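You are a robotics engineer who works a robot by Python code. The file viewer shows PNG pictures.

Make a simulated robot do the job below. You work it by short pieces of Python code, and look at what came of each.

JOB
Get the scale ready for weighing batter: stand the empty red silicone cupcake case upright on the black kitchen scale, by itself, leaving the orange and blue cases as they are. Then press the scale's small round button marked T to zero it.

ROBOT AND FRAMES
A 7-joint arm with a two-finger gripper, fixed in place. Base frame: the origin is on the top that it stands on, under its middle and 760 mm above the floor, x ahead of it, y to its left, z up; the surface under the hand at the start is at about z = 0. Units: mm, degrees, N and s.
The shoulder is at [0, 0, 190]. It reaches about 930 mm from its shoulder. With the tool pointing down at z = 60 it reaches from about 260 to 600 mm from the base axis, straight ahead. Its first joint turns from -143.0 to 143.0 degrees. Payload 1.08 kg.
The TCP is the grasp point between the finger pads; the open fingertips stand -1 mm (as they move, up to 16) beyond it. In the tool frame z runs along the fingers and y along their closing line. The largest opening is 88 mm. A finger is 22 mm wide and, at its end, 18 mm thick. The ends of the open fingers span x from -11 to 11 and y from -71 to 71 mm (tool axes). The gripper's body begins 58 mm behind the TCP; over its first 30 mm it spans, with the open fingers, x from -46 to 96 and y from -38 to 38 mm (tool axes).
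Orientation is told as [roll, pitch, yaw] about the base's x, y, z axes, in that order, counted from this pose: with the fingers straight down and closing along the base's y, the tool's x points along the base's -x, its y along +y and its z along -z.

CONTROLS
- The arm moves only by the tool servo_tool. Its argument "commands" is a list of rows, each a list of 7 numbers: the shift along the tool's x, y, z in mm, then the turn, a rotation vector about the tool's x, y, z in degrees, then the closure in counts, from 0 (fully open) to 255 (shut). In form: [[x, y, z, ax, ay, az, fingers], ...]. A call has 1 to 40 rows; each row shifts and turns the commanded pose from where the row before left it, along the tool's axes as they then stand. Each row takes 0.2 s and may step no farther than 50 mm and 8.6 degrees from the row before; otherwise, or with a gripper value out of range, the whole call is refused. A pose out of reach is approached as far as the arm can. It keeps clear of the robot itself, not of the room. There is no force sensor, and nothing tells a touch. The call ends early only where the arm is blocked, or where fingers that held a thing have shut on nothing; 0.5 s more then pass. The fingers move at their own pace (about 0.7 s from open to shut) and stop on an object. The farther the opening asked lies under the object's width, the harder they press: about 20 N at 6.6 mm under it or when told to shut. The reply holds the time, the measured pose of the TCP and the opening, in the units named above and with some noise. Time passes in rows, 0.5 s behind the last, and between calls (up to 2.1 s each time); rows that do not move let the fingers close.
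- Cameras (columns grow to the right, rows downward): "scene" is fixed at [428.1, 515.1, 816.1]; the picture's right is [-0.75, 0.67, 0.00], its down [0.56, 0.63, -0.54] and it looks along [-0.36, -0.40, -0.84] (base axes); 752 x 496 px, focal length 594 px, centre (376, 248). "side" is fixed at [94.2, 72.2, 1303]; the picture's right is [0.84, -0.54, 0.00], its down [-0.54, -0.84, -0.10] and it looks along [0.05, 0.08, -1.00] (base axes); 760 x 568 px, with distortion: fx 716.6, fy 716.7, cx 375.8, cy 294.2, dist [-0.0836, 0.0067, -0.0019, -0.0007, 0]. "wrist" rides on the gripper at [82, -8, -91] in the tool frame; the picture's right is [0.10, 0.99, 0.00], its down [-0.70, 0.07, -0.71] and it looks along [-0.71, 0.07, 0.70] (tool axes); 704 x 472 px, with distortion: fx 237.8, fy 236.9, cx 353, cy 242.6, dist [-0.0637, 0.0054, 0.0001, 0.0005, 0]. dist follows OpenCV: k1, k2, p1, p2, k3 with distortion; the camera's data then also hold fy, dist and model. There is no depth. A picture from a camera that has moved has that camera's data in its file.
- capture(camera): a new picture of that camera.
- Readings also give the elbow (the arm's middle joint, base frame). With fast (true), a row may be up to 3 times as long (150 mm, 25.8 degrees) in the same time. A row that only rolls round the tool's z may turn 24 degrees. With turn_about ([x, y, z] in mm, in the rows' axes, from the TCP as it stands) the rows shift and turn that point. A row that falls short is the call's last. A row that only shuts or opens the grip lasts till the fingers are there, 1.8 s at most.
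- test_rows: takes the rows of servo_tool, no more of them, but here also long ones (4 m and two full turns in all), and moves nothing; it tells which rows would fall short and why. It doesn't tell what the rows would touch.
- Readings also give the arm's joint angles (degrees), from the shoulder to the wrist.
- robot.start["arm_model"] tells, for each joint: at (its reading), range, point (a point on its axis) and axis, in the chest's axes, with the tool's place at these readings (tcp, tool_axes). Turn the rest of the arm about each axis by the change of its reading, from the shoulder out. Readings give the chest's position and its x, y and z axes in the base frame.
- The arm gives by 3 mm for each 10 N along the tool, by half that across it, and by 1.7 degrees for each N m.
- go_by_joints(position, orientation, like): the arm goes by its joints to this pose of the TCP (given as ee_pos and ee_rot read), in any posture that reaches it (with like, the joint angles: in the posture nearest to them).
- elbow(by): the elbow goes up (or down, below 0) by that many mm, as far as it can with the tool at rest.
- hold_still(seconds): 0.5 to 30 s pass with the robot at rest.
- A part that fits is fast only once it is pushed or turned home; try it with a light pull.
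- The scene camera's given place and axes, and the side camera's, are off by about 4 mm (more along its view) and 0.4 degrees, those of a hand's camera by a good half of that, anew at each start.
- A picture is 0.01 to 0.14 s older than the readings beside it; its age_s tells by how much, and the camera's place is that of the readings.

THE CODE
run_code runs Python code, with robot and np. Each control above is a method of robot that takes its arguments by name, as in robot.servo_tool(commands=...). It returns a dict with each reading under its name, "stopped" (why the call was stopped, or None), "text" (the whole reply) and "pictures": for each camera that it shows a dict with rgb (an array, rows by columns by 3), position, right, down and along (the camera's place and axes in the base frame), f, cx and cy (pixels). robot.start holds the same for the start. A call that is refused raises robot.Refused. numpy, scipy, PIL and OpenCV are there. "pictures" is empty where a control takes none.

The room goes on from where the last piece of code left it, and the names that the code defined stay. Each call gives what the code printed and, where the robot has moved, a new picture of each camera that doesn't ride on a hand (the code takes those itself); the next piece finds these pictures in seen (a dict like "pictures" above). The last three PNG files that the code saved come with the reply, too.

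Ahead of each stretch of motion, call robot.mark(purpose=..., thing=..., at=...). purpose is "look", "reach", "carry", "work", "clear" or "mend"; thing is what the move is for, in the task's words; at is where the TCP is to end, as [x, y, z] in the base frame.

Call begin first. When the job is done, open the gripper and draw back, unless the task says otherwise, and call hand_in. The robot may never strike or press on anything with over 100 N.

Request:
begin()

```text
The code runs in /workdir/runs/start0.
t: 0.0
ee_pos: [289.9, 320.0, 220.5]
ee_rot: [0.1, -0.1, 0.0]
gripper_width: 88.1
joint angles: [-44.0, 11.6, -4.2, 21.9, 8.2, 19.3, 44.4]
elbow: [185.8, 220.0, 552.4]
chest position: [0.4, -0.0, 274.3]
chest axes: [[1.0, -0.0004, 0.0], [0.0004, 1.0, 0.0], [0.0, 0.0, 1.0]]
at 0 s; pictures: scene, side
```

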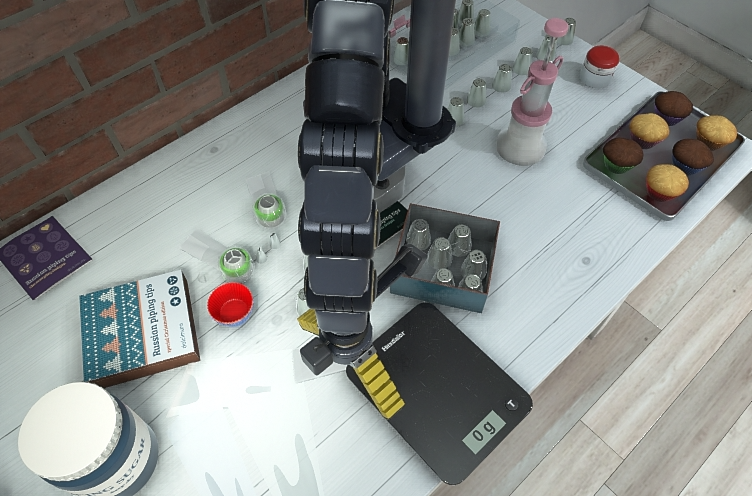

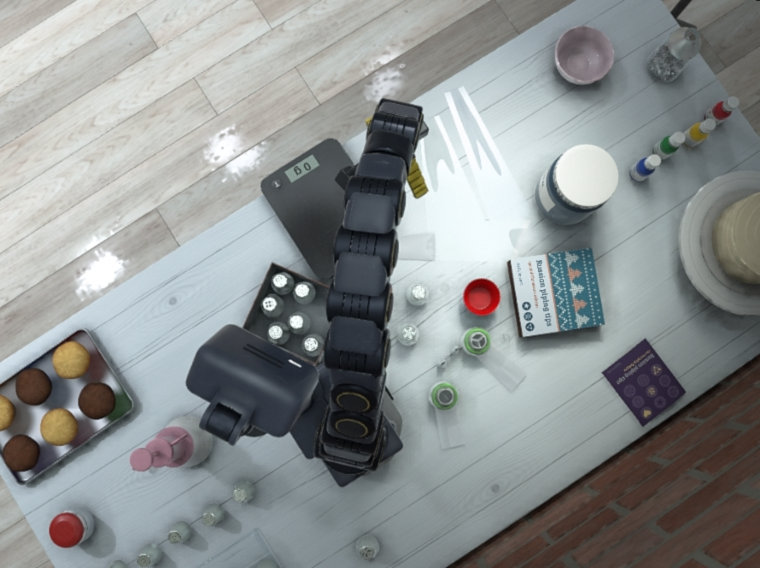

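```python
from PIL import Image
import cv2
print(robot.start.keys())
print(robot.start['arm_model'])
P=robot.start['pictures']
for k,v in P.items(): print(k,{a:b for a,b in v.items() if a!='rgb'})
def crop(p,box,s,name):
    im=Image.fromarray(p['rgb']).crop(box); im=im.resize((im.width*s,im.height*s),Image.BICUBIC); im.save(name)
crop(P['scene'],(180,240,300,350),8,'a.png')
crop(P['side'],(440,260,530,370),8,'b.png')
w=robot.capture(camera='wrist')['pictures']['wrist']
print({a:b for a,b in w.items() if a!='rgb'})
crop(w,(0,0,704,472),2,'c.png')
```

```text
dict_keys(['stopped', 'text', 't', 'ee_pos', 'ee_rot', 'gripper_width', 'joint angles', 'elbow', 'chest position', 'chest axes', 'pictures', 'arm_model'])
{'at': [-43.98, 11.55, -4.23, 21.87, 8.22, 19.27, 44.43], 'range': [[-141.0, 141.0], [-24.0, 37.0], [-36.0, 36.0], [-17.0, 37.0], [-164.0, 164.0], [-39.0, 39.0], [-172.0, 172.0]], 'point': [[0.0, 0.0, -85.0], [23.9, 23.1, 106.5], [66.9, 70.3, 198.6], [184.4, 218.7, 275.4], [218.3, 252.0, 245.6], [288.9, 321.2, 120.3], [288.9, 321.2, 60.3]], 'axis': [[0.0, 0.0, -1.0], [-2.0831, 2.1588, 0.0], [1.1838, 1.1423, -1.1374], [-2.9879, 2.615, -0.4835], [0.6047, 0.5925, -0.5322], [-2.0995, 2.1429, 0.0003], [0.0002, 0.0003, -1.0]], 'slides': [False, False, False, False, False, False, False], 'tcp': [288.9, 321.2, -54.6], 'tool_axes': [[-1.0, 0.0003, -0.0002], [0.0003, 1.0, 0.0003], [0.0002, 0.0003, -1.0]]}
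scene {'position': array([428.1, 515.1, 816.1]), 'right': array([-0.7451,  0.667 ,  0.    ]), 'down': array([ 0.5621,  0.6279, -0.5383]), 'along': array([-0.3591, -0.4011, -0.8427]), 'f': 594.4, 'cx': 376.0, 'cy': 248.0, 'age_s': 0.03}
wrist {'position': array([205.7, 312.3, 311.4]), 'right': array([-1.015e-01,  9.949e-01, -1.000e-04]), 'down': array([0.701 , 0.0715, 0.7096]), 'along': array([ 0.706 ,  0.072 , -0.7046]), 'f': 237.8, 'cx': 353.0, 'cy': 242.6, 'fy': 236.9, 'dist': array([-0.0637,  0.0054,  0.0001,  0.0005,  0.    ]), 'model': 'radial', 'age_s': 0.026}
side {'position': array([  94.2,   72.2, 1303. ]), 'right': array([ 0.8402, -0.5423,  0.    ]), 'down': array([-0.5398, -0.8363, -0.0954]), 'along': array([ 0.0517,  0.0801, -0.9954]), 'f': 716.6, 'cx': 375.8, 'cy': 294.2, 'fy': 716.7, 'dist': array([-0.0836,  0.0067, -0.0019, -0.0007,  0.    ]), 'model': 'radial', 'age_s': 0.037}
{'position': array([205.7, 312.3, 311.4]), 'right': array([-1.015e-01,  9.949e-01, -1.000e-04]), 'down': array([0.701 , 0.0715, 0.7096]), 'along': array([ 0.706 ,  0.072 , -0.7046]), 'f': 237.8, 'cx': 353.0, 'cy': 242.6, 'fy': 236.9, 'dist': array([-0.0637,  0.0054,  0.0001,  0.0005,  0.    ]), 'model': 'radial', 'age_s': 0.026}
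at 0 s; pictures: a.png, b.png, c.png
```

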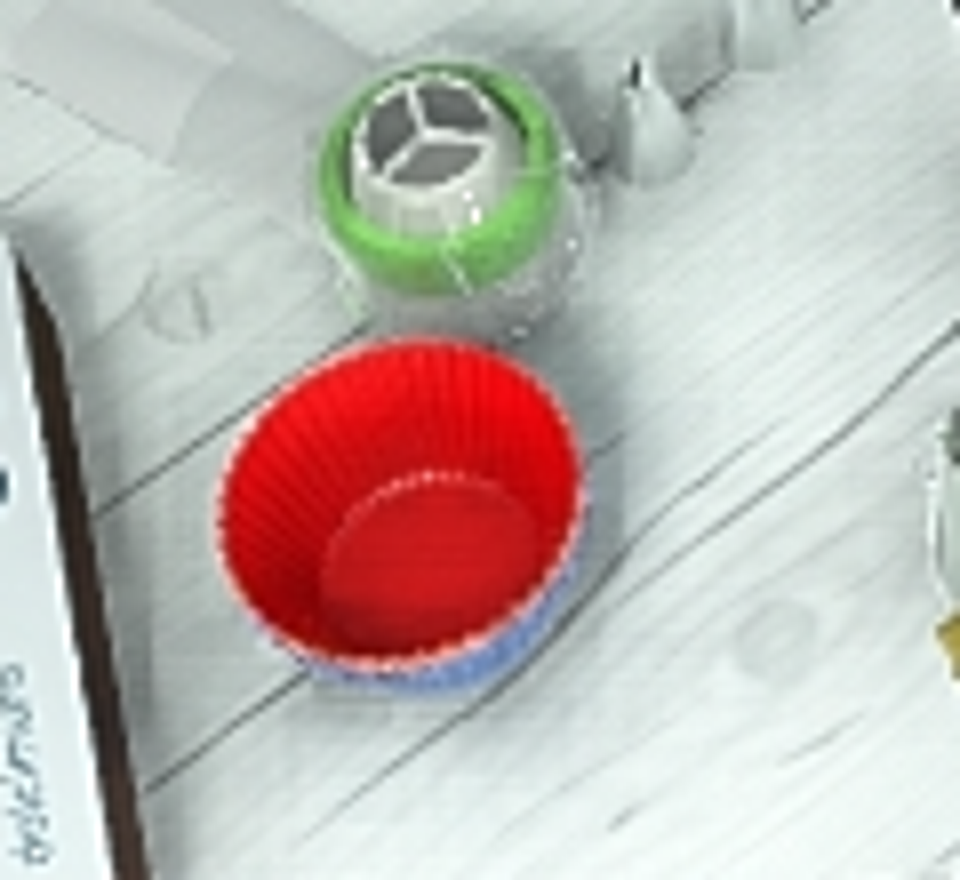

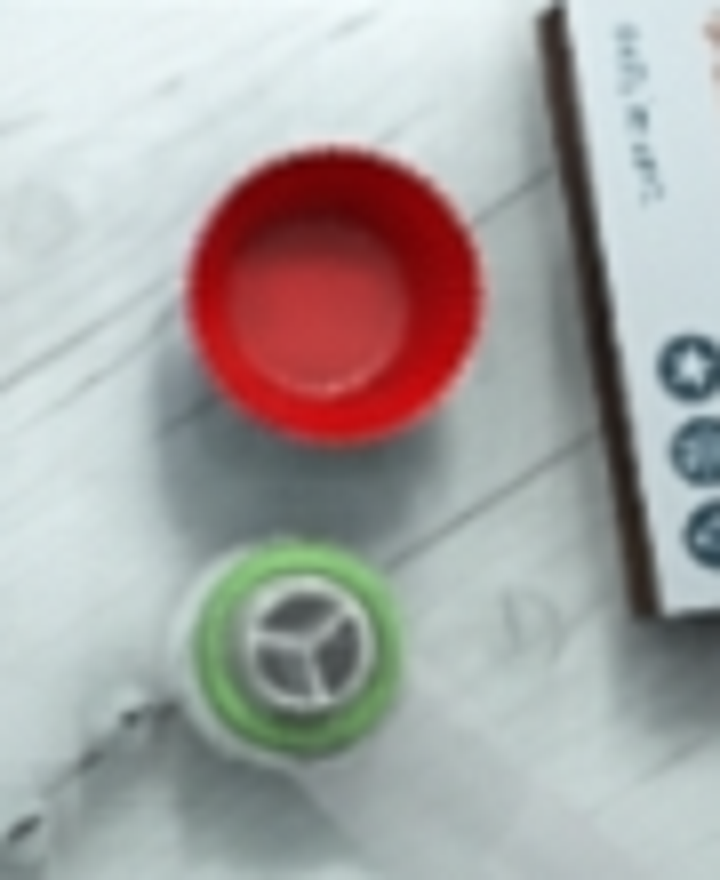

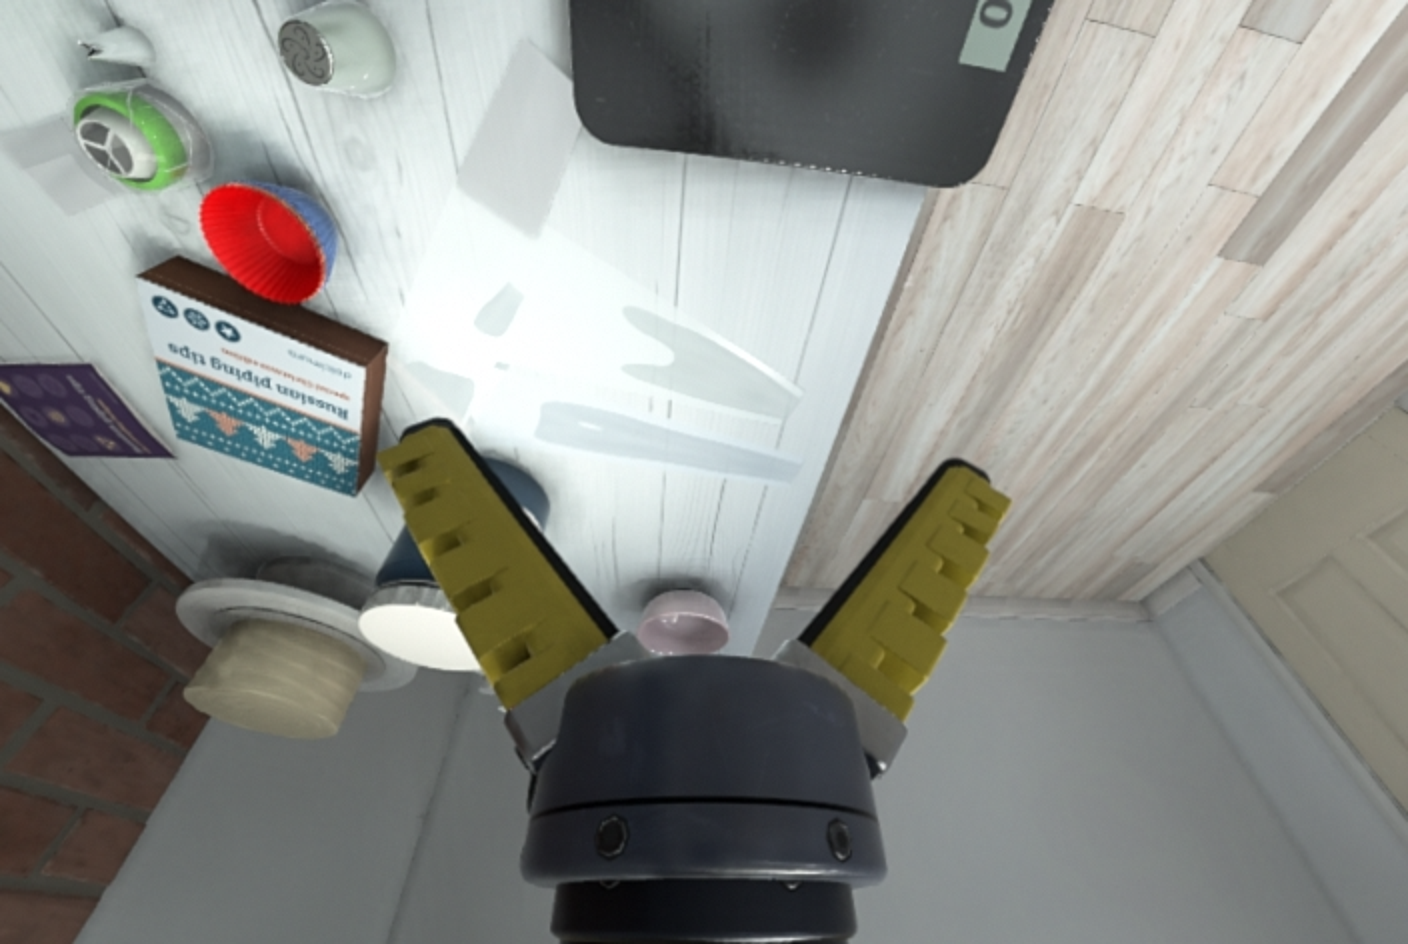

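```python
def avg(cam,n=8):
    ps=[robot.capture(camera=cam)['pictures'][cam] for i in range(n)]
    p=dict(ps[0]); p['rgb']=np.mean([q['rgb'] for q in ps],0).round().astype(np.uint8)
    for k in ['position','right','down','along']: p[k]=np.mean([q[k] for q in ps],0)
    return p
W0=avg('wrist');S0=avg('scene');D0=avg('side')
crop(W0,(85,75,185,165),10,'a.png')
crop(S0,(195,272,265,337),14,'b.png')
crop(S0,(335,290,545,496),5,'c.png')
```

```text
at 0 s; pictures: a.png, b.png, c.png
```

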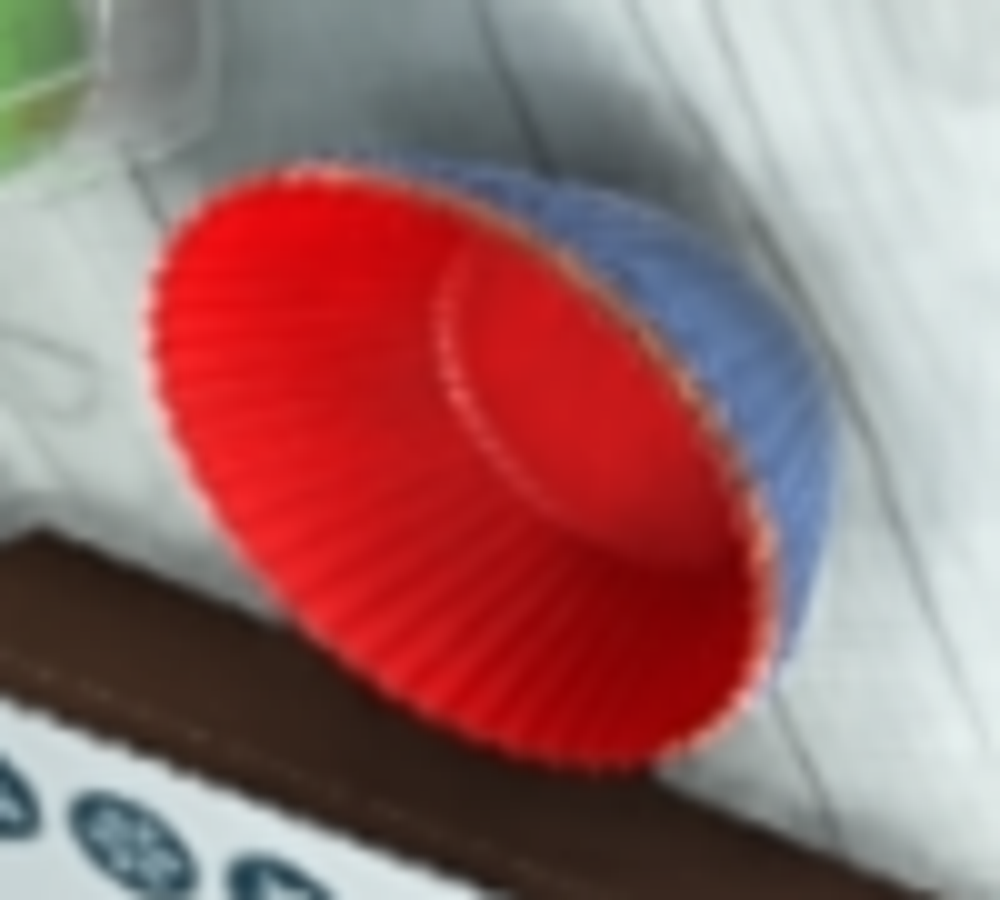

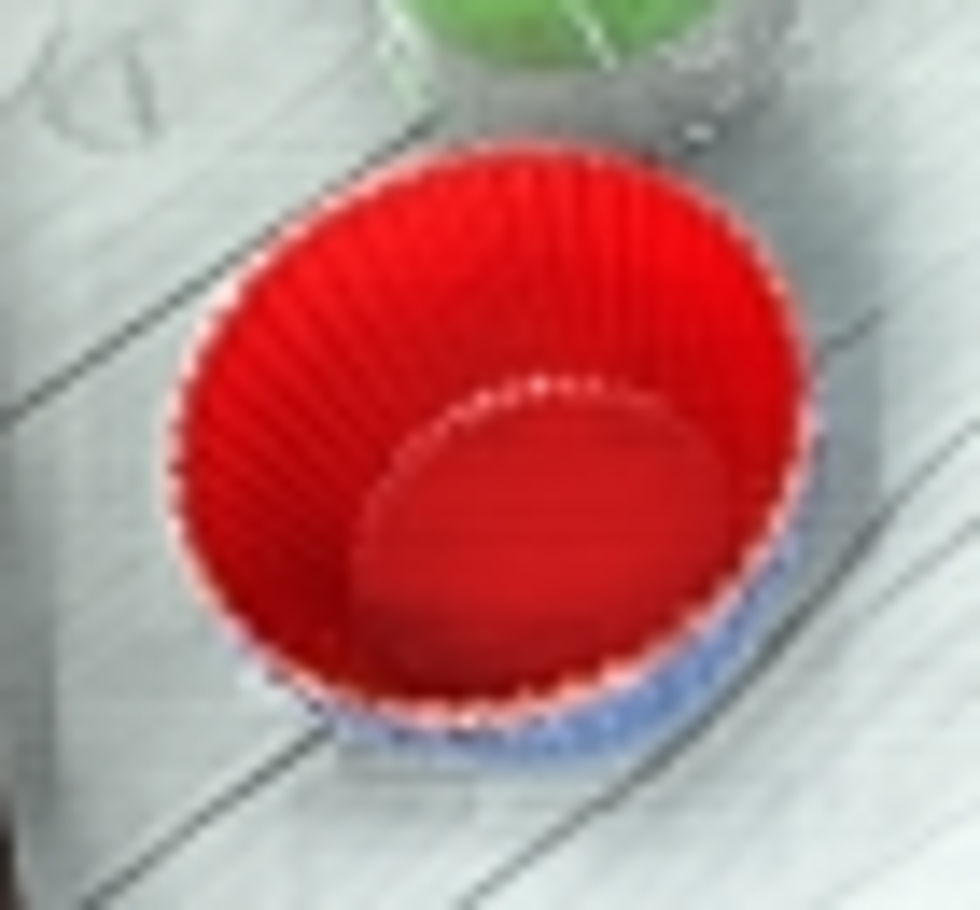

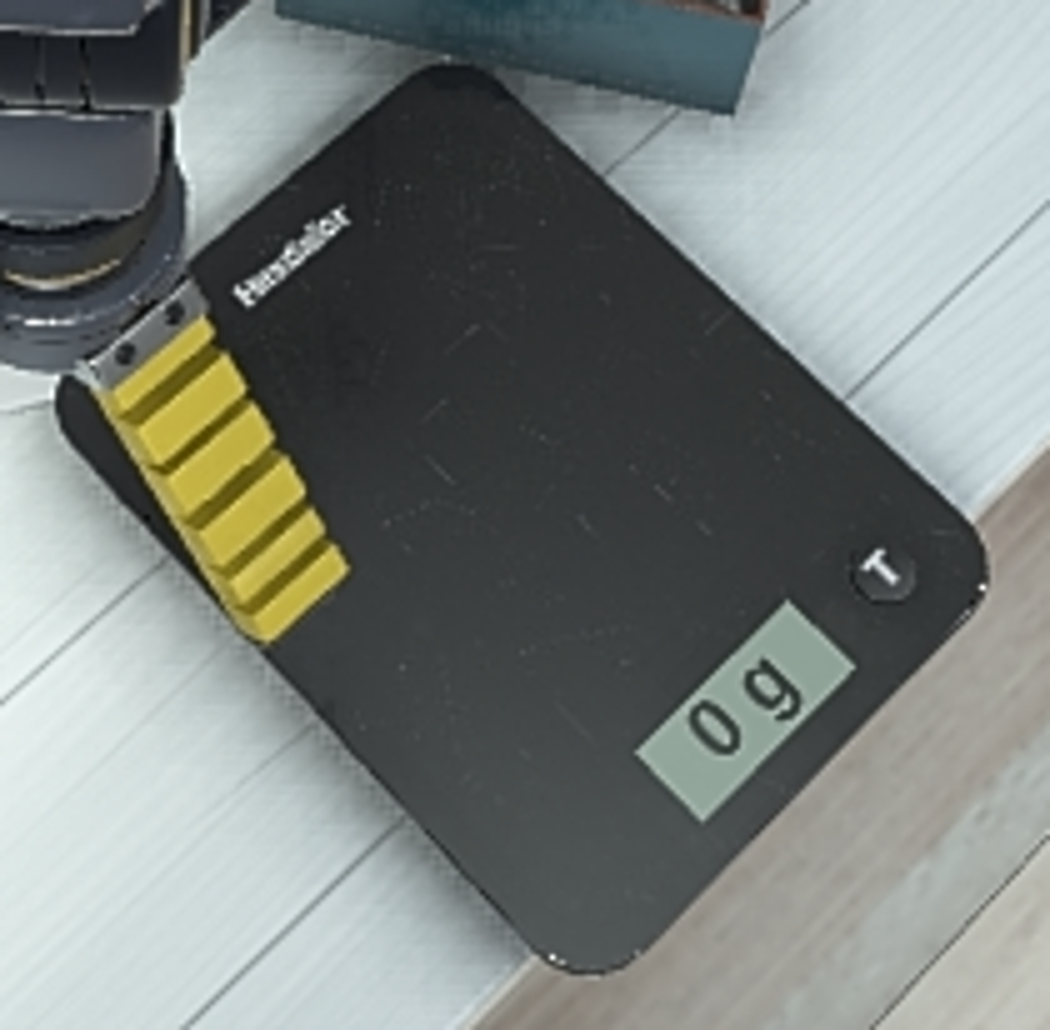

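```python
from scipy.optimize import least_squares
from scipy.spatial.transform import Rotation as Rot
from scipy import ndimage as ndi
def KD(p):
    K=np.array([[p['f'],0,p['cx']],[0,p.get('fy',p['f']),p['cy']],[0,0,1.]]); return K,np.array(p.get('dist',np.zeros(5)),float)
def RM(p):
    R=np.array([p['right'],p['down'],p['along']]);u,s,v=np.linalg.svd(R);return u@v
def proj(p,X):
    X=np.atleast_2d(X).astype(float);K,d=KD(p);c=(X-p['position'])@RM(p).T
    return cv2.projectPoints(c,np.zeros(3),np.zeros(3),K,d)[0][:,0]
def ray(p,uv):
    K,d=KD(p);uv=np.atleast_2d(uv).astype(float)
    n=cv2.undistortPointsIter(uv[:,None],K,d,None,None,(3,100,1e-10))[:,0] if hasattr(cv2,'undistortPointsIter') else cv2.undistortPoints(uv[:,None],K,d)[:,0]
    r=np.c_[n,np.ones(len(n))]@RM(p);return r/np.linalg.norm(r,axis=1)[:,None]
def onz(p,uv,z):
    r=ray(p,uv);return p['position']+r*((z-p['position'][2])/r[:,2])[:,None]
def tri(obs):
    A=np.zeros((3,3));b=np.zeros(3)
    for p,uv in obs:
        r=ray(p,uv)[0];M=np.eye(3)-np.outer(r,r);A+=M;b+=M@p['position']
    X=np.linalg.solve(A,b);return X,[ (proj(p,X)[0]-uv).round(1) for p,uv in obs]
def redc(p,box,s=6,th=0.5):
    im=p['rgb'][box[1]:box[3],box[0]:box[2]].astype(np.float32)
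    r=im[...,0]-(im[...,1]+im[...,2])/2
    r=cv2.resize(r,None,fx=s,fy=s,interpolation=cv2.INTER_CUBIC)
    m=(r>80).astype(np.uint8)
    c=max(cv2.findContours(m,cv2.RETR_EXTERNAL,cv2.CHAIN_APPROX_NONE)[0],key=len)[:,0]
    return (c+.5)/s-.5+np.array(box[:2])
cs=[(W0,redc(W0,(85,75,185,165))),(S0,redc(S0,(195,272,265,337))),(D0,redc(D0,(450,265,510,325)))]
for z in [30,35,40,45,50]:
    out=[]
    for p,c in cs:
        X=onz(p,c,z)[:,:2]
        f=least_squares(lambda q:np.linalg.norm(X-q[:2],axis=1)-q[2],[*X.mean(0),30])
        out.append((f.x.round(1),f.fun.std().round(2)))
    print(z,out)
crop(D0,(250,125,370,235),8,'a.png')
crop(D0,(370,200,630,460),4,'b.png')
print(np.abs(proj(W0,W0['position']+100*ray(W0,[100,100]))))
```

```text
30 [(array([316. ,  61.2,  34.6]), np.float64(0.46)), (array([318. ,  66.7,  33.4]), np.float64(0.26)), (array([316.3,  68.2,  32.2]), np.float64(0.24))]
35 [(array([314.1,  65.7,  34. ]), np.float64(0.45)), (array([318.7,  69.5,  33.2]), np.float64(0.26)), (array([315.5,  68.2,  32. ]), np.float64(0.24))]
40 [(array([312.1,  70.1,  33.4]), np.float64(0.44)), (array([319.4,  72.4,  33. ]), np.float64(0.26)), (array([314.6,  68.2,  31.9]), np.float64(0.24))]
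45 [(array([310.2,  74.6,  32.8]), np.float64(0.43)), (array([320.1,  75.2,  32.8]), np.float64(0.26)), (array([313.7,  68.2,  31.8]), np.float64(0.23))]
50 [(array([308.2,  79.1,  32.2]), np.float64(0.43)), (array([320.8,  78.1,  32.5]), np.float64(0.26)), (array([312.9,  68.2,  31.7]), np.float64(0.23))]
[[100. 100.]]
at 0 s; pictures: a.png, b.png
```

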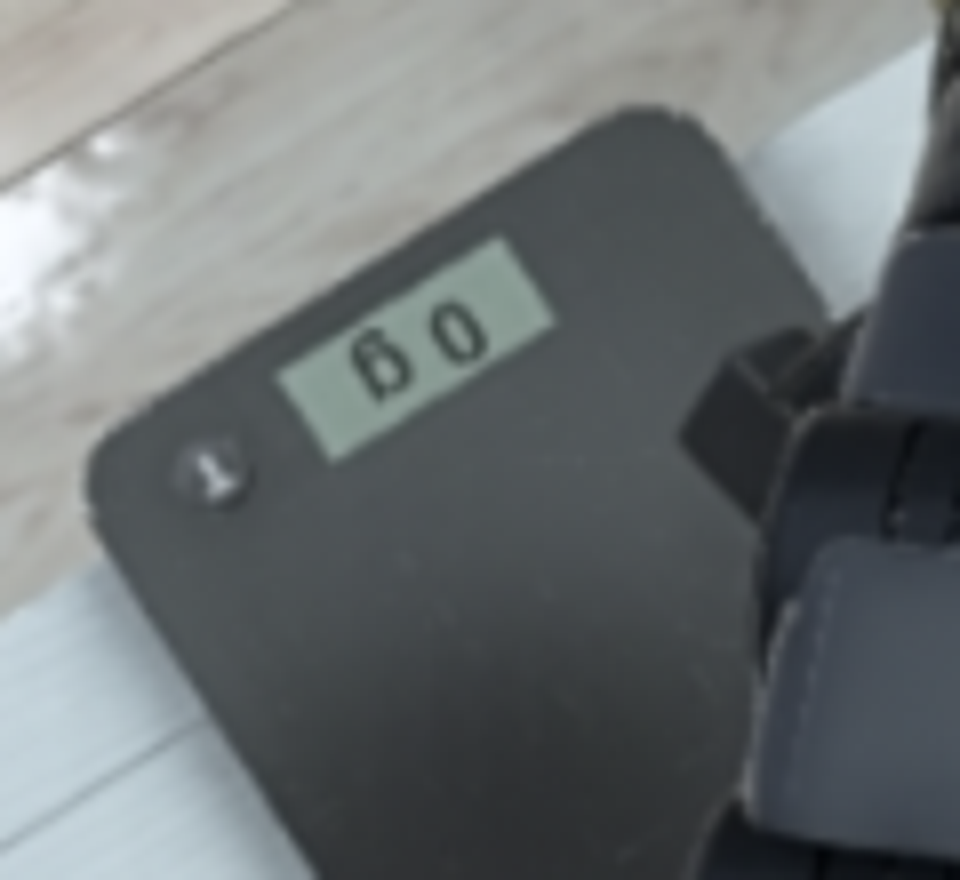

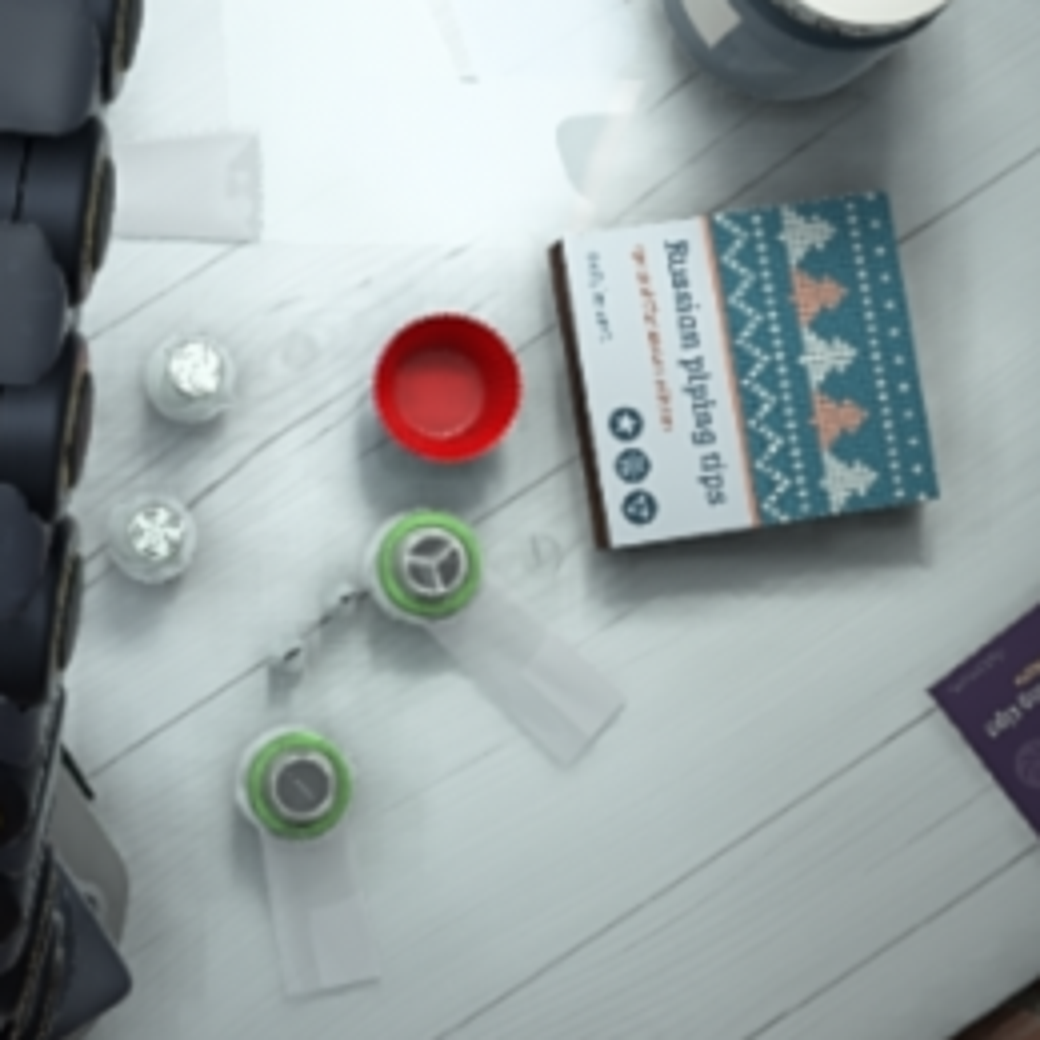

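```python
print('T',tri([(S0,np.array([335+882/5-.5,290+571/5-.5])),(D0,np.array([250+213/8-.5,125+473/8-.5]))]))
for s,d in [((790,599),(331,465)),((856,666),(274,376)),((704,824),(501,235)),((635,752),(558,322))]:
    print('disp',tri([(S0,np.array([335+s[0]/5-.5,290+s[1]/5-.5])),(D0,np.array([250+d[0]/8-.5,125+d[1]/8-.5]))]))
print('table edge',onz(S0,[[335+1050/5,290+440/5],[335+475/5,290+1028/5]],0),onz(D0,[[250,125+617/8],[250+925/8,125+45/8]],0))
print('coupler top',tri([(S0,np.array([180+425/8-.5,240+130/8-.5])),(D0,np.array([440+308/8-.5,260+647/8-.5])),(W0,np.array([52.,73.5]))]))
print('box',tri([(D0,np.array([370+612/4-.5,200+547/4-.5])),(W0,np.array([68.,137]))]),tri([(D0,np.array([370+562/4-.5,200+238/4-.5])),(W0,np.array([182.,183]))]))
crop(W0,(180,200,330,400),5,'a.png')
crop(W0,(380,210,530,410),5,'b.png')
crop(S0,(285,290,425,430),7,'c.png')
```

```text
T (array([118.08424093, 446.02480884,  16.15442838]), [array([0.3, 0. ]), array([0.2, 0.1])])
disp (array([141.75566366, 433.93426948,  13.09195837]), [array([0., 0.]), array([0., 0.])])
disp (array([142.06036922, 458.44598268,  13.66271355]), [array([0.3, 0. ]), array([0.2, 0.1])])
disp (array([203.36017094, 458.91076744,  13.04521615]), [array([-0.3, -0. ]), array([-0.2, -0. ])])
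disp (array([203.43012924, 434.07247317,  13.52025131]), [array([-0.2,  0. ]), array([-0.1, -0. ])])
table edge [[ 47.45830516 452.11448146   0.        ]
 [280.77114628 454.71742468   0.        ]] [[ 58.81731987 447.71906829   0.        ]
 [312.83298015 446.00285923   0.        ]]
coupler top (array([267.05142932,   6.09144351,  36.56783113]), [array([ 1.4, -1.6]), array([0.2, 0.6]), array([4.1, 3.5])])
box (array([336.80448556, -30.64894697,  32.73183252]), [array([-0.7,  0.7]), array([1. , 1.5])]) (array([395.31460933,  96.12914589,  32.21786441]), [array([-0.5,  1. ]), array([1. , 1.3])])
at 0 s; pictures: a.png, b.png, c.png
```

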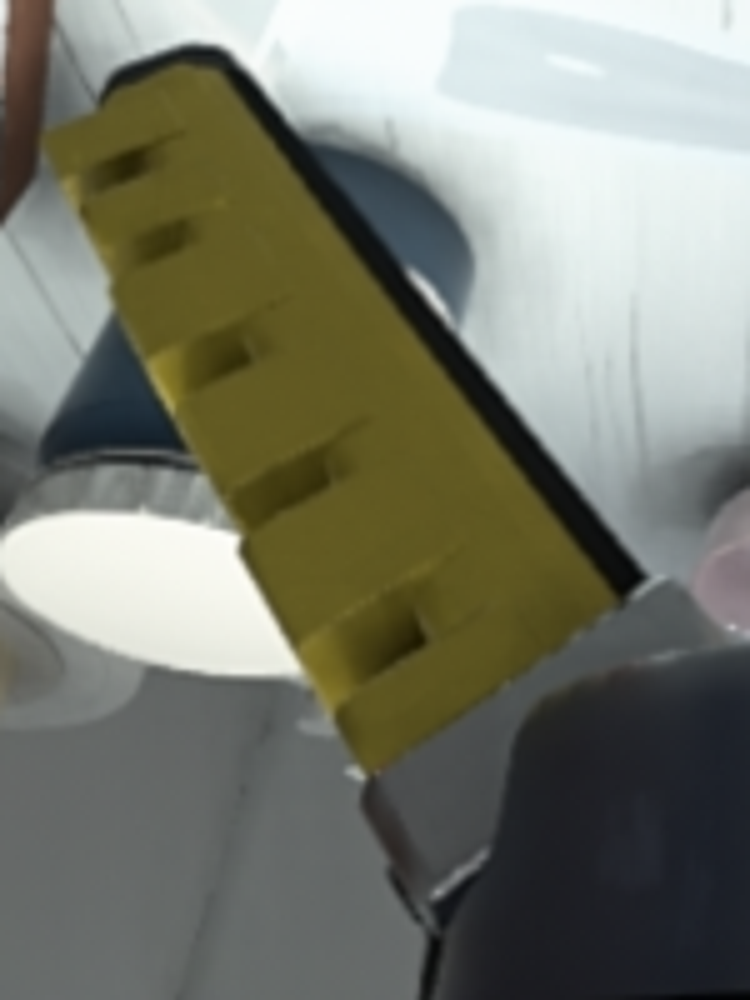

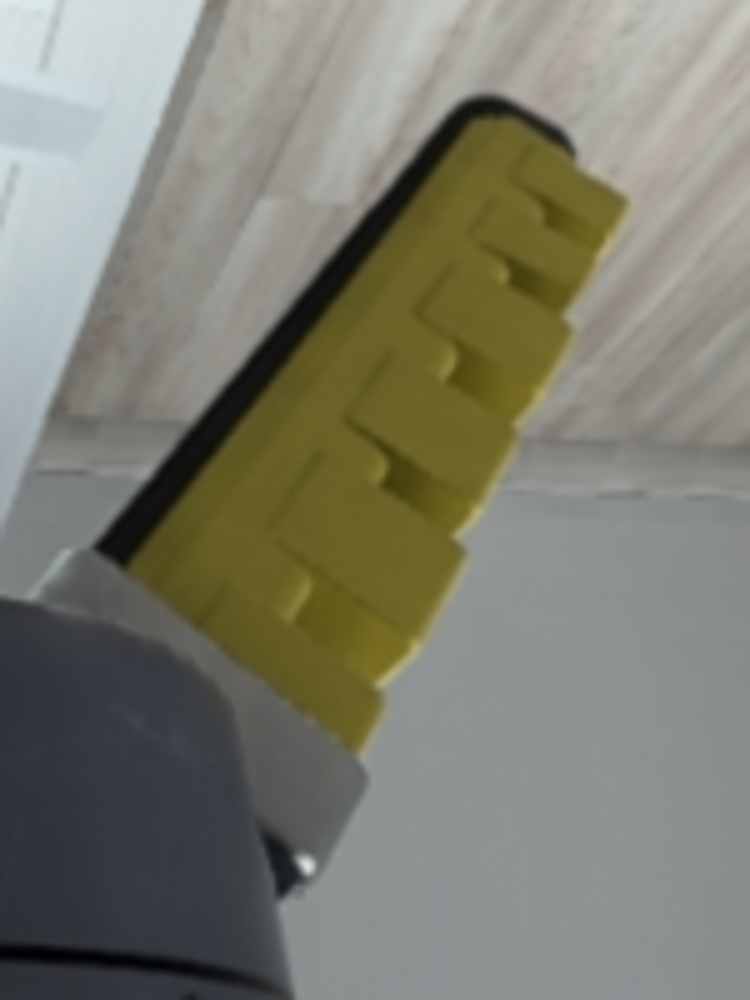

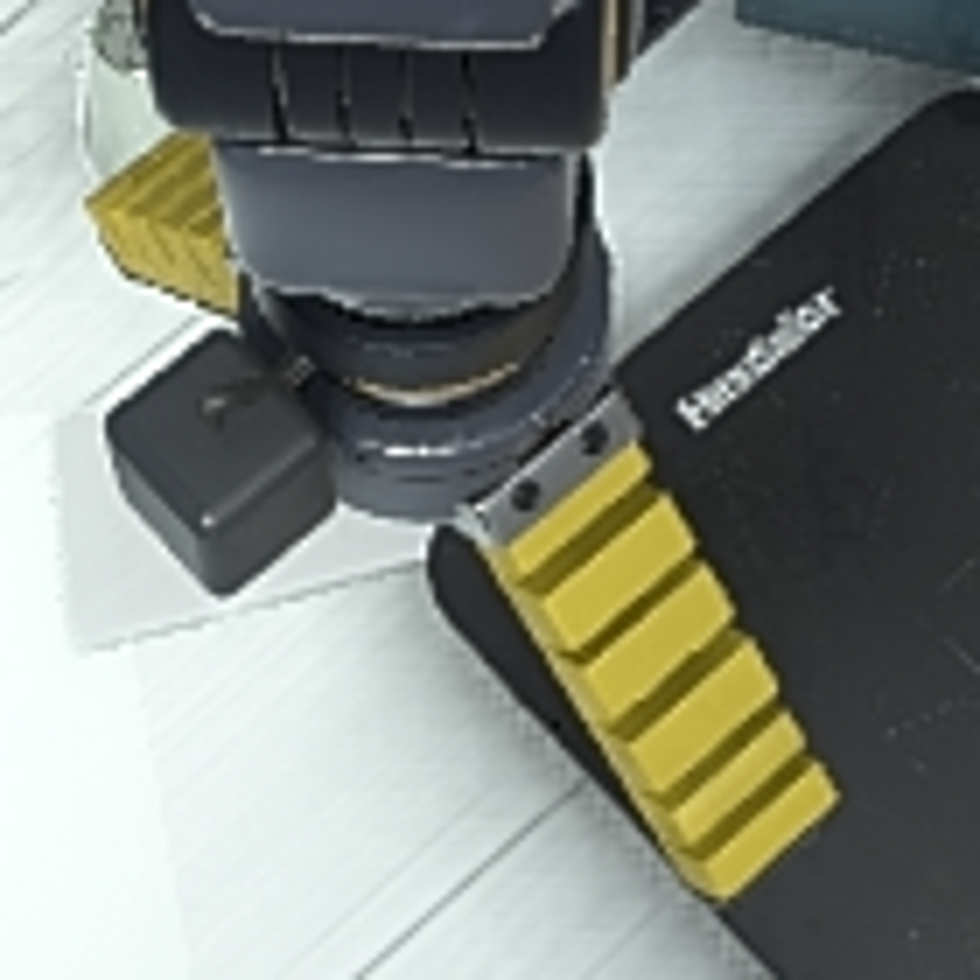

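```python
r=robot.capture(camera='wrist');print(r['text']);print(r.keys())
R0=np.diag([-1.,1,-1])
def Rof(rpy): return Rot.from_euler('xyz',rpy,degrees=True).as_matrix()@R0
rs=[robot.capture(camera='wrist') for i in range(20)]
if 'ee_pos' in r:
    print(np.mean([q['ee_pos'] for q in rs],0),np.std([q['ee_pos'] for q in rs],0),np.mean([q['ee_rot'] for q in rs],0),np.std([q['ee_rot'] for q in rs],0),np.mean([q['gripper_width'] for q in rs]),np.std([q['gripper_width'] for q in rs]))
    ct=[Rof(q['ee_rot']).T@(q['pictures']['wrist']['position']-q['ee_pos']) for q in rs];print(np.mean(ct,0),np.std(ct,0))
    cr=[RM(q['pictures']['wrist'])@Rof(q['ee_rot']) for q in rs];print(np.mean(cr,0),np.std(cr,0))
print(np.mean([q['pictures']['wrist']['position'] for q in rs],0),np.std([q['pictures']['wrist']['position'] for q in rs],0))
```

```text
taken
dict_keys(['stopped', 'text', 'taken', 'pictures'])
[205.7 312.3 311.4] [8.52651283e-14 5.68434189e-14 5.68434189e-14]
at 0 s; pictures: none, as the robot has not moved
```

```python
st=robot.start
def toolcam(p,pos,R):
    q=dict(p);q['position']=R.T@(p['position']-np.array(pos))
    for k in ['right','down','along']:q[k]=R.T@p[k]
    return q
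C0=toolcam(W0,[290,320,220.5],R0);print({k:C0[k] for k in ['position','right','down','along']})
def onx(p,uv,x):
    r=ray(p,uv);return p['position']+r*((x-p['position'][0])/r[:,0])[:,None]
L=np.array([(645,578),(420,280),(235,62),(215,45),(180,45),(108,80),(42,138),(372,775)])/5-.5+[180,200]
Rr=np.array([(95,545),(300,295),(462,103),(480,95),(505,98),(570,140),(630,200),(360,755)])/5-.5+[380,210]
for pos in [C0['position'],np.array([82,-8,-91.])]:
    C=dict(C0);C['position']=pos
    print(np.c_[onx(C,L,11),onx(C,Rr,11)].round(1))
Sx=toolcam(S0,[290,320,220.5],R0)
print(onx(Sx,np.array([[840,797],[640,440]])/7-.5+[285,290],11),onx(Sx,np.array([[725,900],[500,555]])/7-.5+[285,290],-11))
```

```text
{'position': array([ 84.3,  -7.7, -90.9]), 'right': array([1.015e-01, 9.949e-01, 1.000e-04]), 'down': array([-0.701 ,  0.0715, -0.7096]), 'along': array([-0.706 ,  0.072 ,  0.7046])}
[[ 11.  -15.  -53.1  11.   15.3 -52.7]
 [ 11.  -36.  -28.6  11.   36.  -29.4]
 [ 11.  -60.1  -3.3  11.   60.4  -2.6]
 [ 11.  -62.9  -1.   11.   63.   -1.1]
 [ 11.  -66.1  -1.4  11.   65.7  -1.3]
 [ 11.  -70.4  -7.2  11.   70.5  -7. ]
 [ 11.  -72.5 -15.5  11.   73.2 -15. ]
 [ 11.  -29.2 -66.6  11.   30.5 -66.4]]
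[[ 11.  -15.1 -54.4  11.   14.3 -54. ]
 [ 11.  -35.4 -30.7  11.   34.3 -31.4]
 [ 11.  -58.7  -6.2  11.   58.   -5.5]
 [ 11.  -61.4  -3.9  11.   60.5  -4. ]
 [ 11.  -64.6  -4.3  11.   63.1  -4.2]
 [ 11.  -68.7  -9.9  11.   67.7  -9.7]
 [ 11.  -70.8 -17.9  11.   70.4 -17.5]
 [ 11.  -28.8 -67.5  11.   29.  -67.2]]
[[ 11.          71.79443219  -4.07262065]
 [ 11.          28.45121763 -58.74070478]] [[-11.          71.26744512  -1.86863518]
 [-11.          23.84052284 -44.76206364]]
at 0 s; pictures: none, as the robot has not moved
```

```python
cur=dict(p=np.array([289.7,320.2,220.2]),R=R0.copy(),g=0)
log=[]
def mkrows(poses):
    p,R=cur['p'],cur['R'];rows=[]
    for q,Q,g in poses:
        rows.append([*map(float,R.T@(q-p)),*map(float,Rot.from_matrix(R.T@Q).as_rotvec(degrees=True)),int(round(g))]);p,R=q,Q
    return rows
def path(ctrl,n,R=None,g=None):
    from math import comb
    C=np.array([cur['p'],*ctrl],float);m=len(C)-1
    u=np.linspace(0,1,400);B=sum(comb(m,i)*(u**i*(1-u)**(m-i))[:,None]*C[i] for i in range(m+1))
    s=np.r_[0,np.cumsum(np.linalg.norm(np.diff(B,axis=0),axis=1))]+u*1e-9;s/=s[-1]
    R=cur['R'] if R is None else R;g=cur['g'] if g is None else g
    rv=Rot.from_matrix(cur['R'].T@R).as_rotvec();out=[]
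    for k in range(1,n+1):
        t=k/n;e=t*t*(3-2*t)
        out.append((np.array([np.interp(e,s,B[:,j]) for j in range(3)]),cur['R']@Rot.from_rotvec(rv*e).as_matrix(),g))
    return out
def go(poses):
    r=robot.servo_tool(commands=mkrows(poses))
    cur['p'],cur['R'],cur['g']=poses[-1]
    log.append((dict(cur),r));print('cmd',cur['p'].round(1),cur['g']);print(r['text']);return r
ps=path([[315,68,150],[315,68,80]],11,g=75)
t=robot.test_rows(commands=mkrows(ps));print(t['text'])
```

```text
every row is in reach
at 0 s; pictures: scene, side
```

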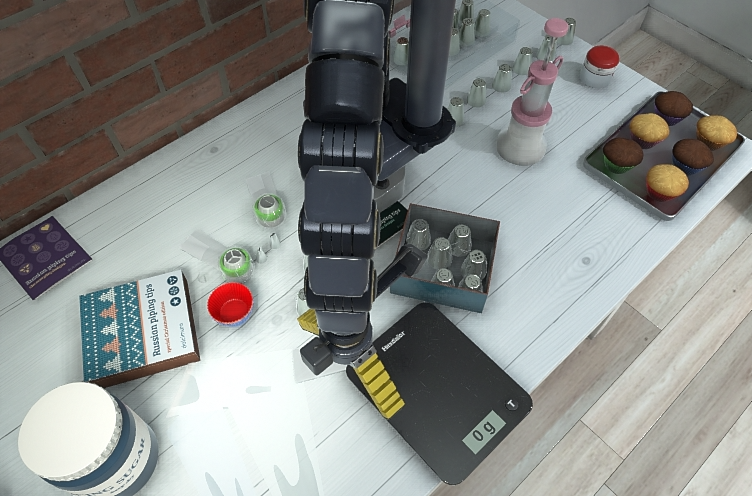

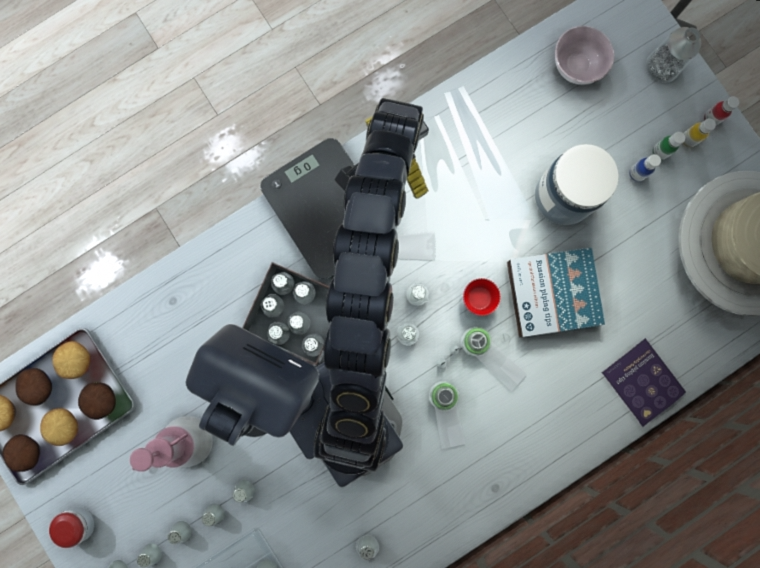

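```python
robot.mark(purpose='reach',thing='red silicone cupcake case',at=[315,68,80])
r1=go(ps)
W1=avg('wrist');S1=avg('scene');D1=avg('side')
print({k:toolcam(W1,r1['ee_pos'],Rof(r1['ee_rot']))[k] for k in ['position','right','down','along']})
crop(W1,(0,0,704,472),2,'a.png')
crop(W1,(230,110,470,290),5,'b.png')
crop(S1,(160,230,300,360),7,'c.png')
```

```text
cmd [315.  68.  80.] 75
t: 2.6
ee_pos: [314.8, 68.5, 79.7]
ee_rot: [0.1, -0.1, 0.0]
gripper_width: 63.7
joint angles: [-12.6, 13.1, 1.1, 32.4, -8.7, 3.7, 19.7]
elbow: [282.5, 54.9, 474.2]
joints allow a turn about the tool's z of: [210.0, -240.0]
chest position: [0.4, -0.0, 274.3]
chest axes: [[1.0, 0.0, 0.0], [0.0, 1.0, 0.0], [0.0, 0.0, 1.0]]
{'position': array([ 81.73913052,  -8.23899323, -92.25732238]), 'right': array([0.10359967, 0.99459898, 0.00145509]), 'down': array([-0.70133881,  0.07403764, -0.70904887]), 'along': array([-0.70527056,  0.07236938,  0.70515938])}
at 3 s; pictures: scene, side, a.png, b.png, c.png
```

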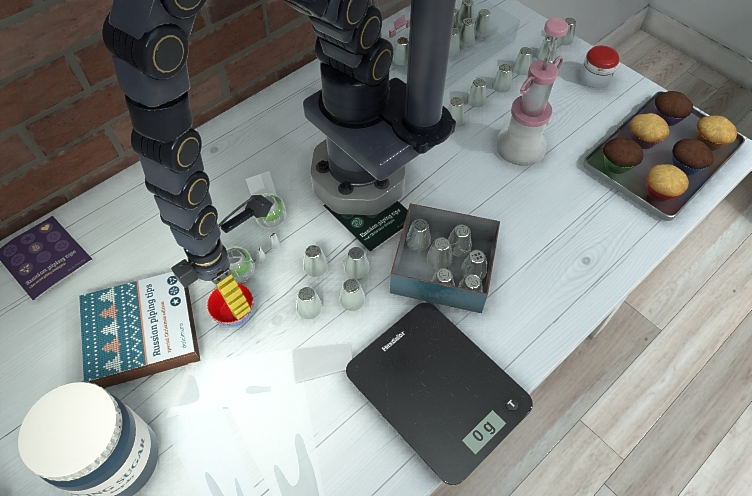

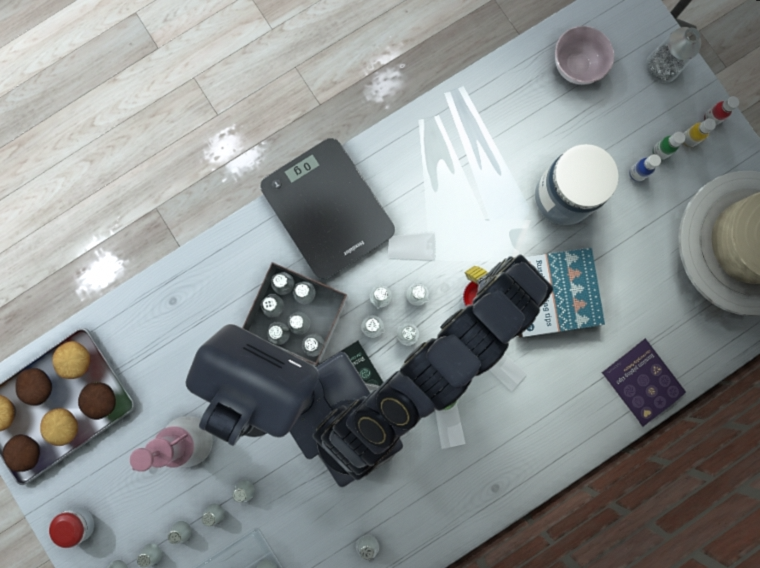

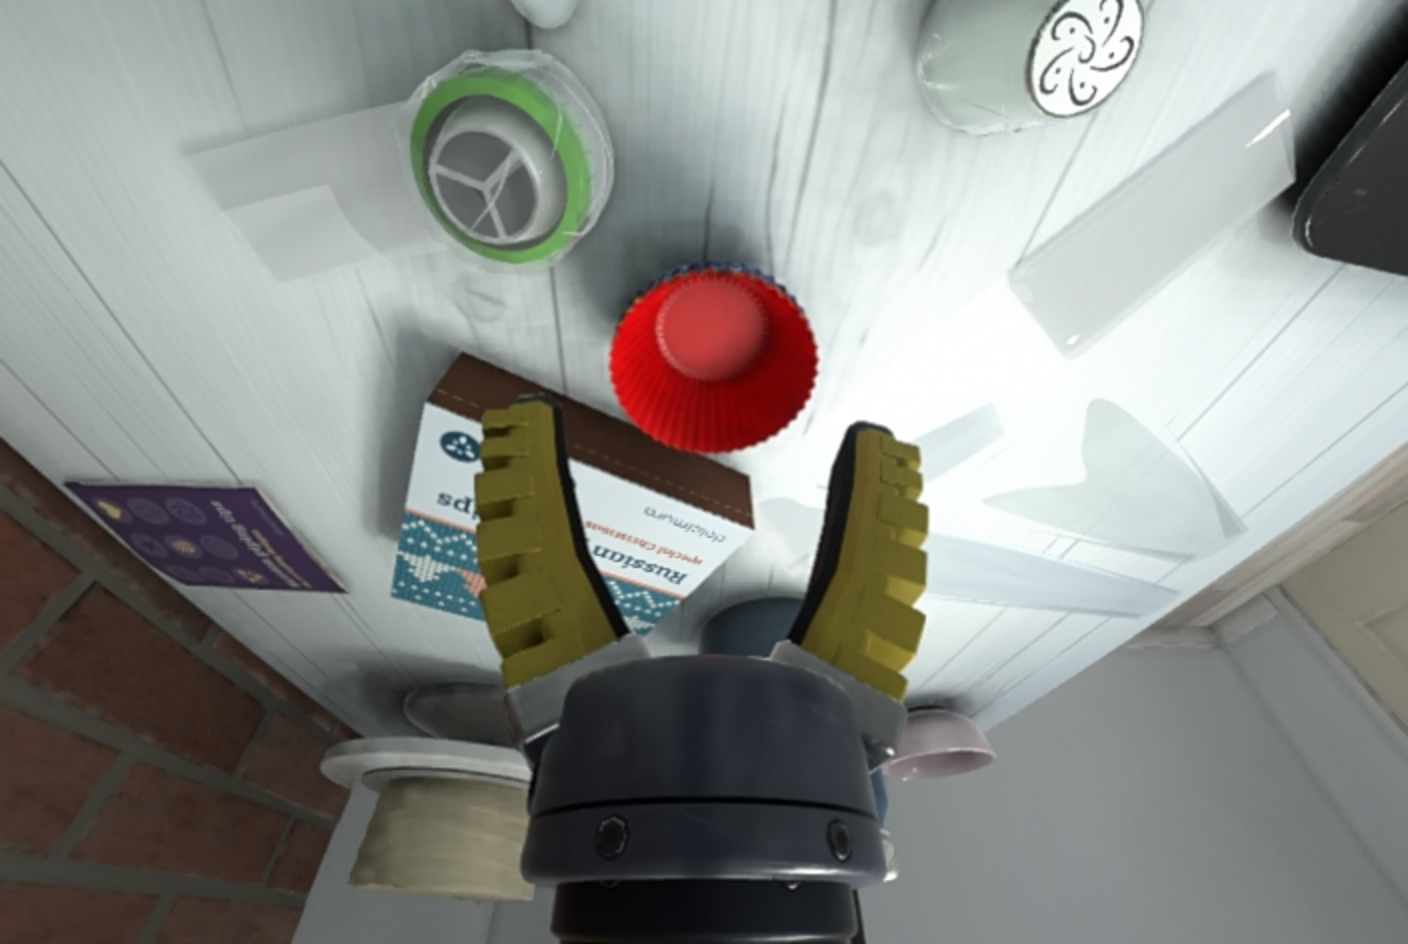

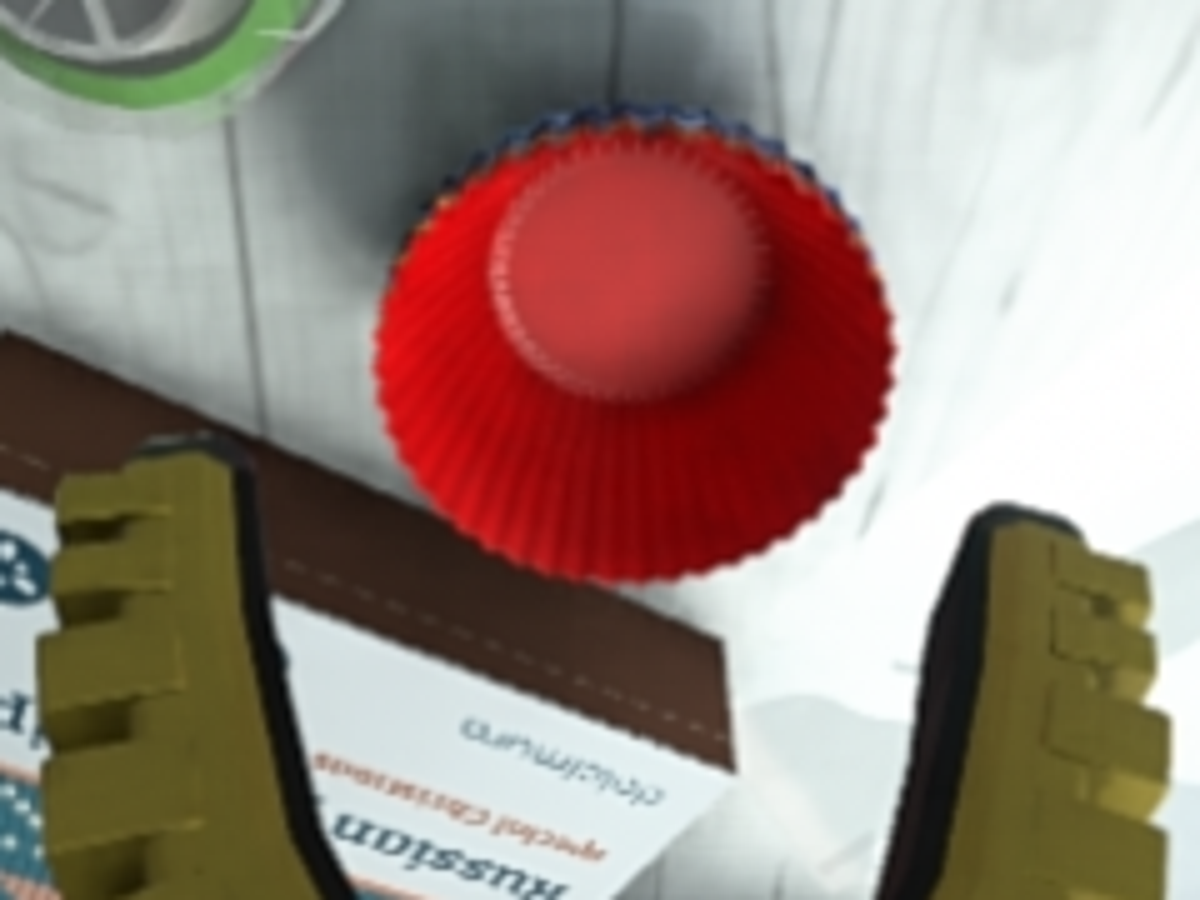

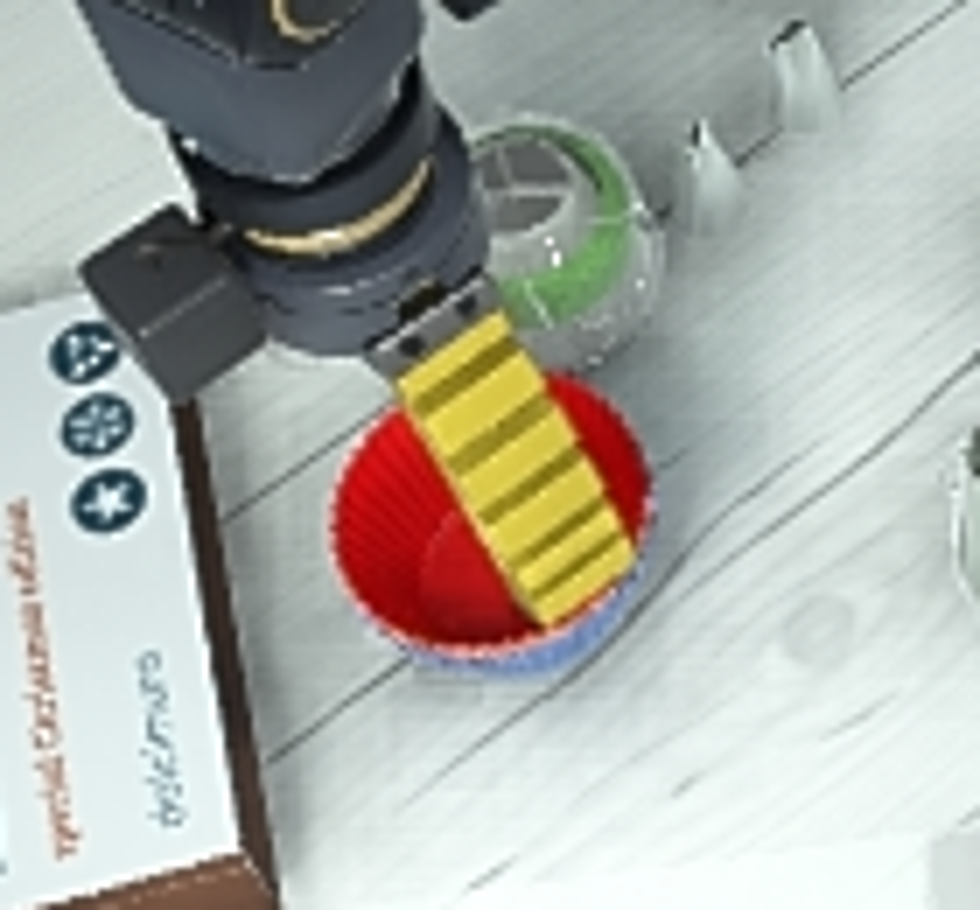

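```python
CT=dict(C0);CT['position']=np.array([83.3,-7.8,-91.])
def rect(p,x,name,C=CT,yr=(-70,70),zr=(-60,25),s=10):
    ys=np.arange(yr[0],yr[1],1/s);zs=np.arange(zr[0],zr[1],1/s)
    Y,Z=np.meshgrid(ys,zs);uv=proj(C,np.c_[np.full(Y.size,x),Y.ravel(),Z.ravel()]).reshape(*Y.shape,2).astype(np.float32)
    im=cv2.remap(p['rgb'],uv[...,0],uv[...,1],cv2.INTER_CUBIC)
    im=(255*(im/255.)**0.65).astype(np.uint8)
    for y in range(yr[0],yr[1],10):
        cv2.line(im,(int((y-yr[0])*s),0),(int((y-yr[0])*s),im.shape[0]),(0,255,255),1);cv2.putText(im,str(y),(int((y-yr[0])*s)+2,14),0,.5,(255,0,255),1)
    for z in range(zr[0],zr[1],10):
        cv2.line(im,(0,int((z-zr[0])*s)),(im.shape[1],int((z-zr[0])*s)),(0,255,255),1);cv2.putText(im,str(z),(2,int((z-zr[0])*s)+14),0,.5,(255,0,255),1)
    Image.fromarray(im).save(name)
rect(W1,11,'a.png');rect(W0,11,'b.png')
c1=redc(W1,(295,120,420,235))
print(W1['position'])
for z in [30,33,36,39,42]:
    X=onz(W1,c1,z)[:,:2]
    f=least_squares(lambda q:np.linalg.norm(X-q[:2],axis=1)-q[2],[*X.mean(0),30]);print(z,f.x.round(2),f.fun.std())
crop(W1,(300,122,415,190),12,'c.png')
```

```text
[232.9  60.1 171.8]
30 [321.08  71.03  35.17] 0.4630714739939959
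33 [319.21  70.8   34.42] 0.45327447524941195
36 [317.35  70.57  33.68] 0.44347747650482827
39 [315.48  70.34  32.93] 0.4336804777602442
42 [313.62  70.11  32.19] 0.4238834790156605
at 3 s; pictures: a.png, b.png, c.png
```

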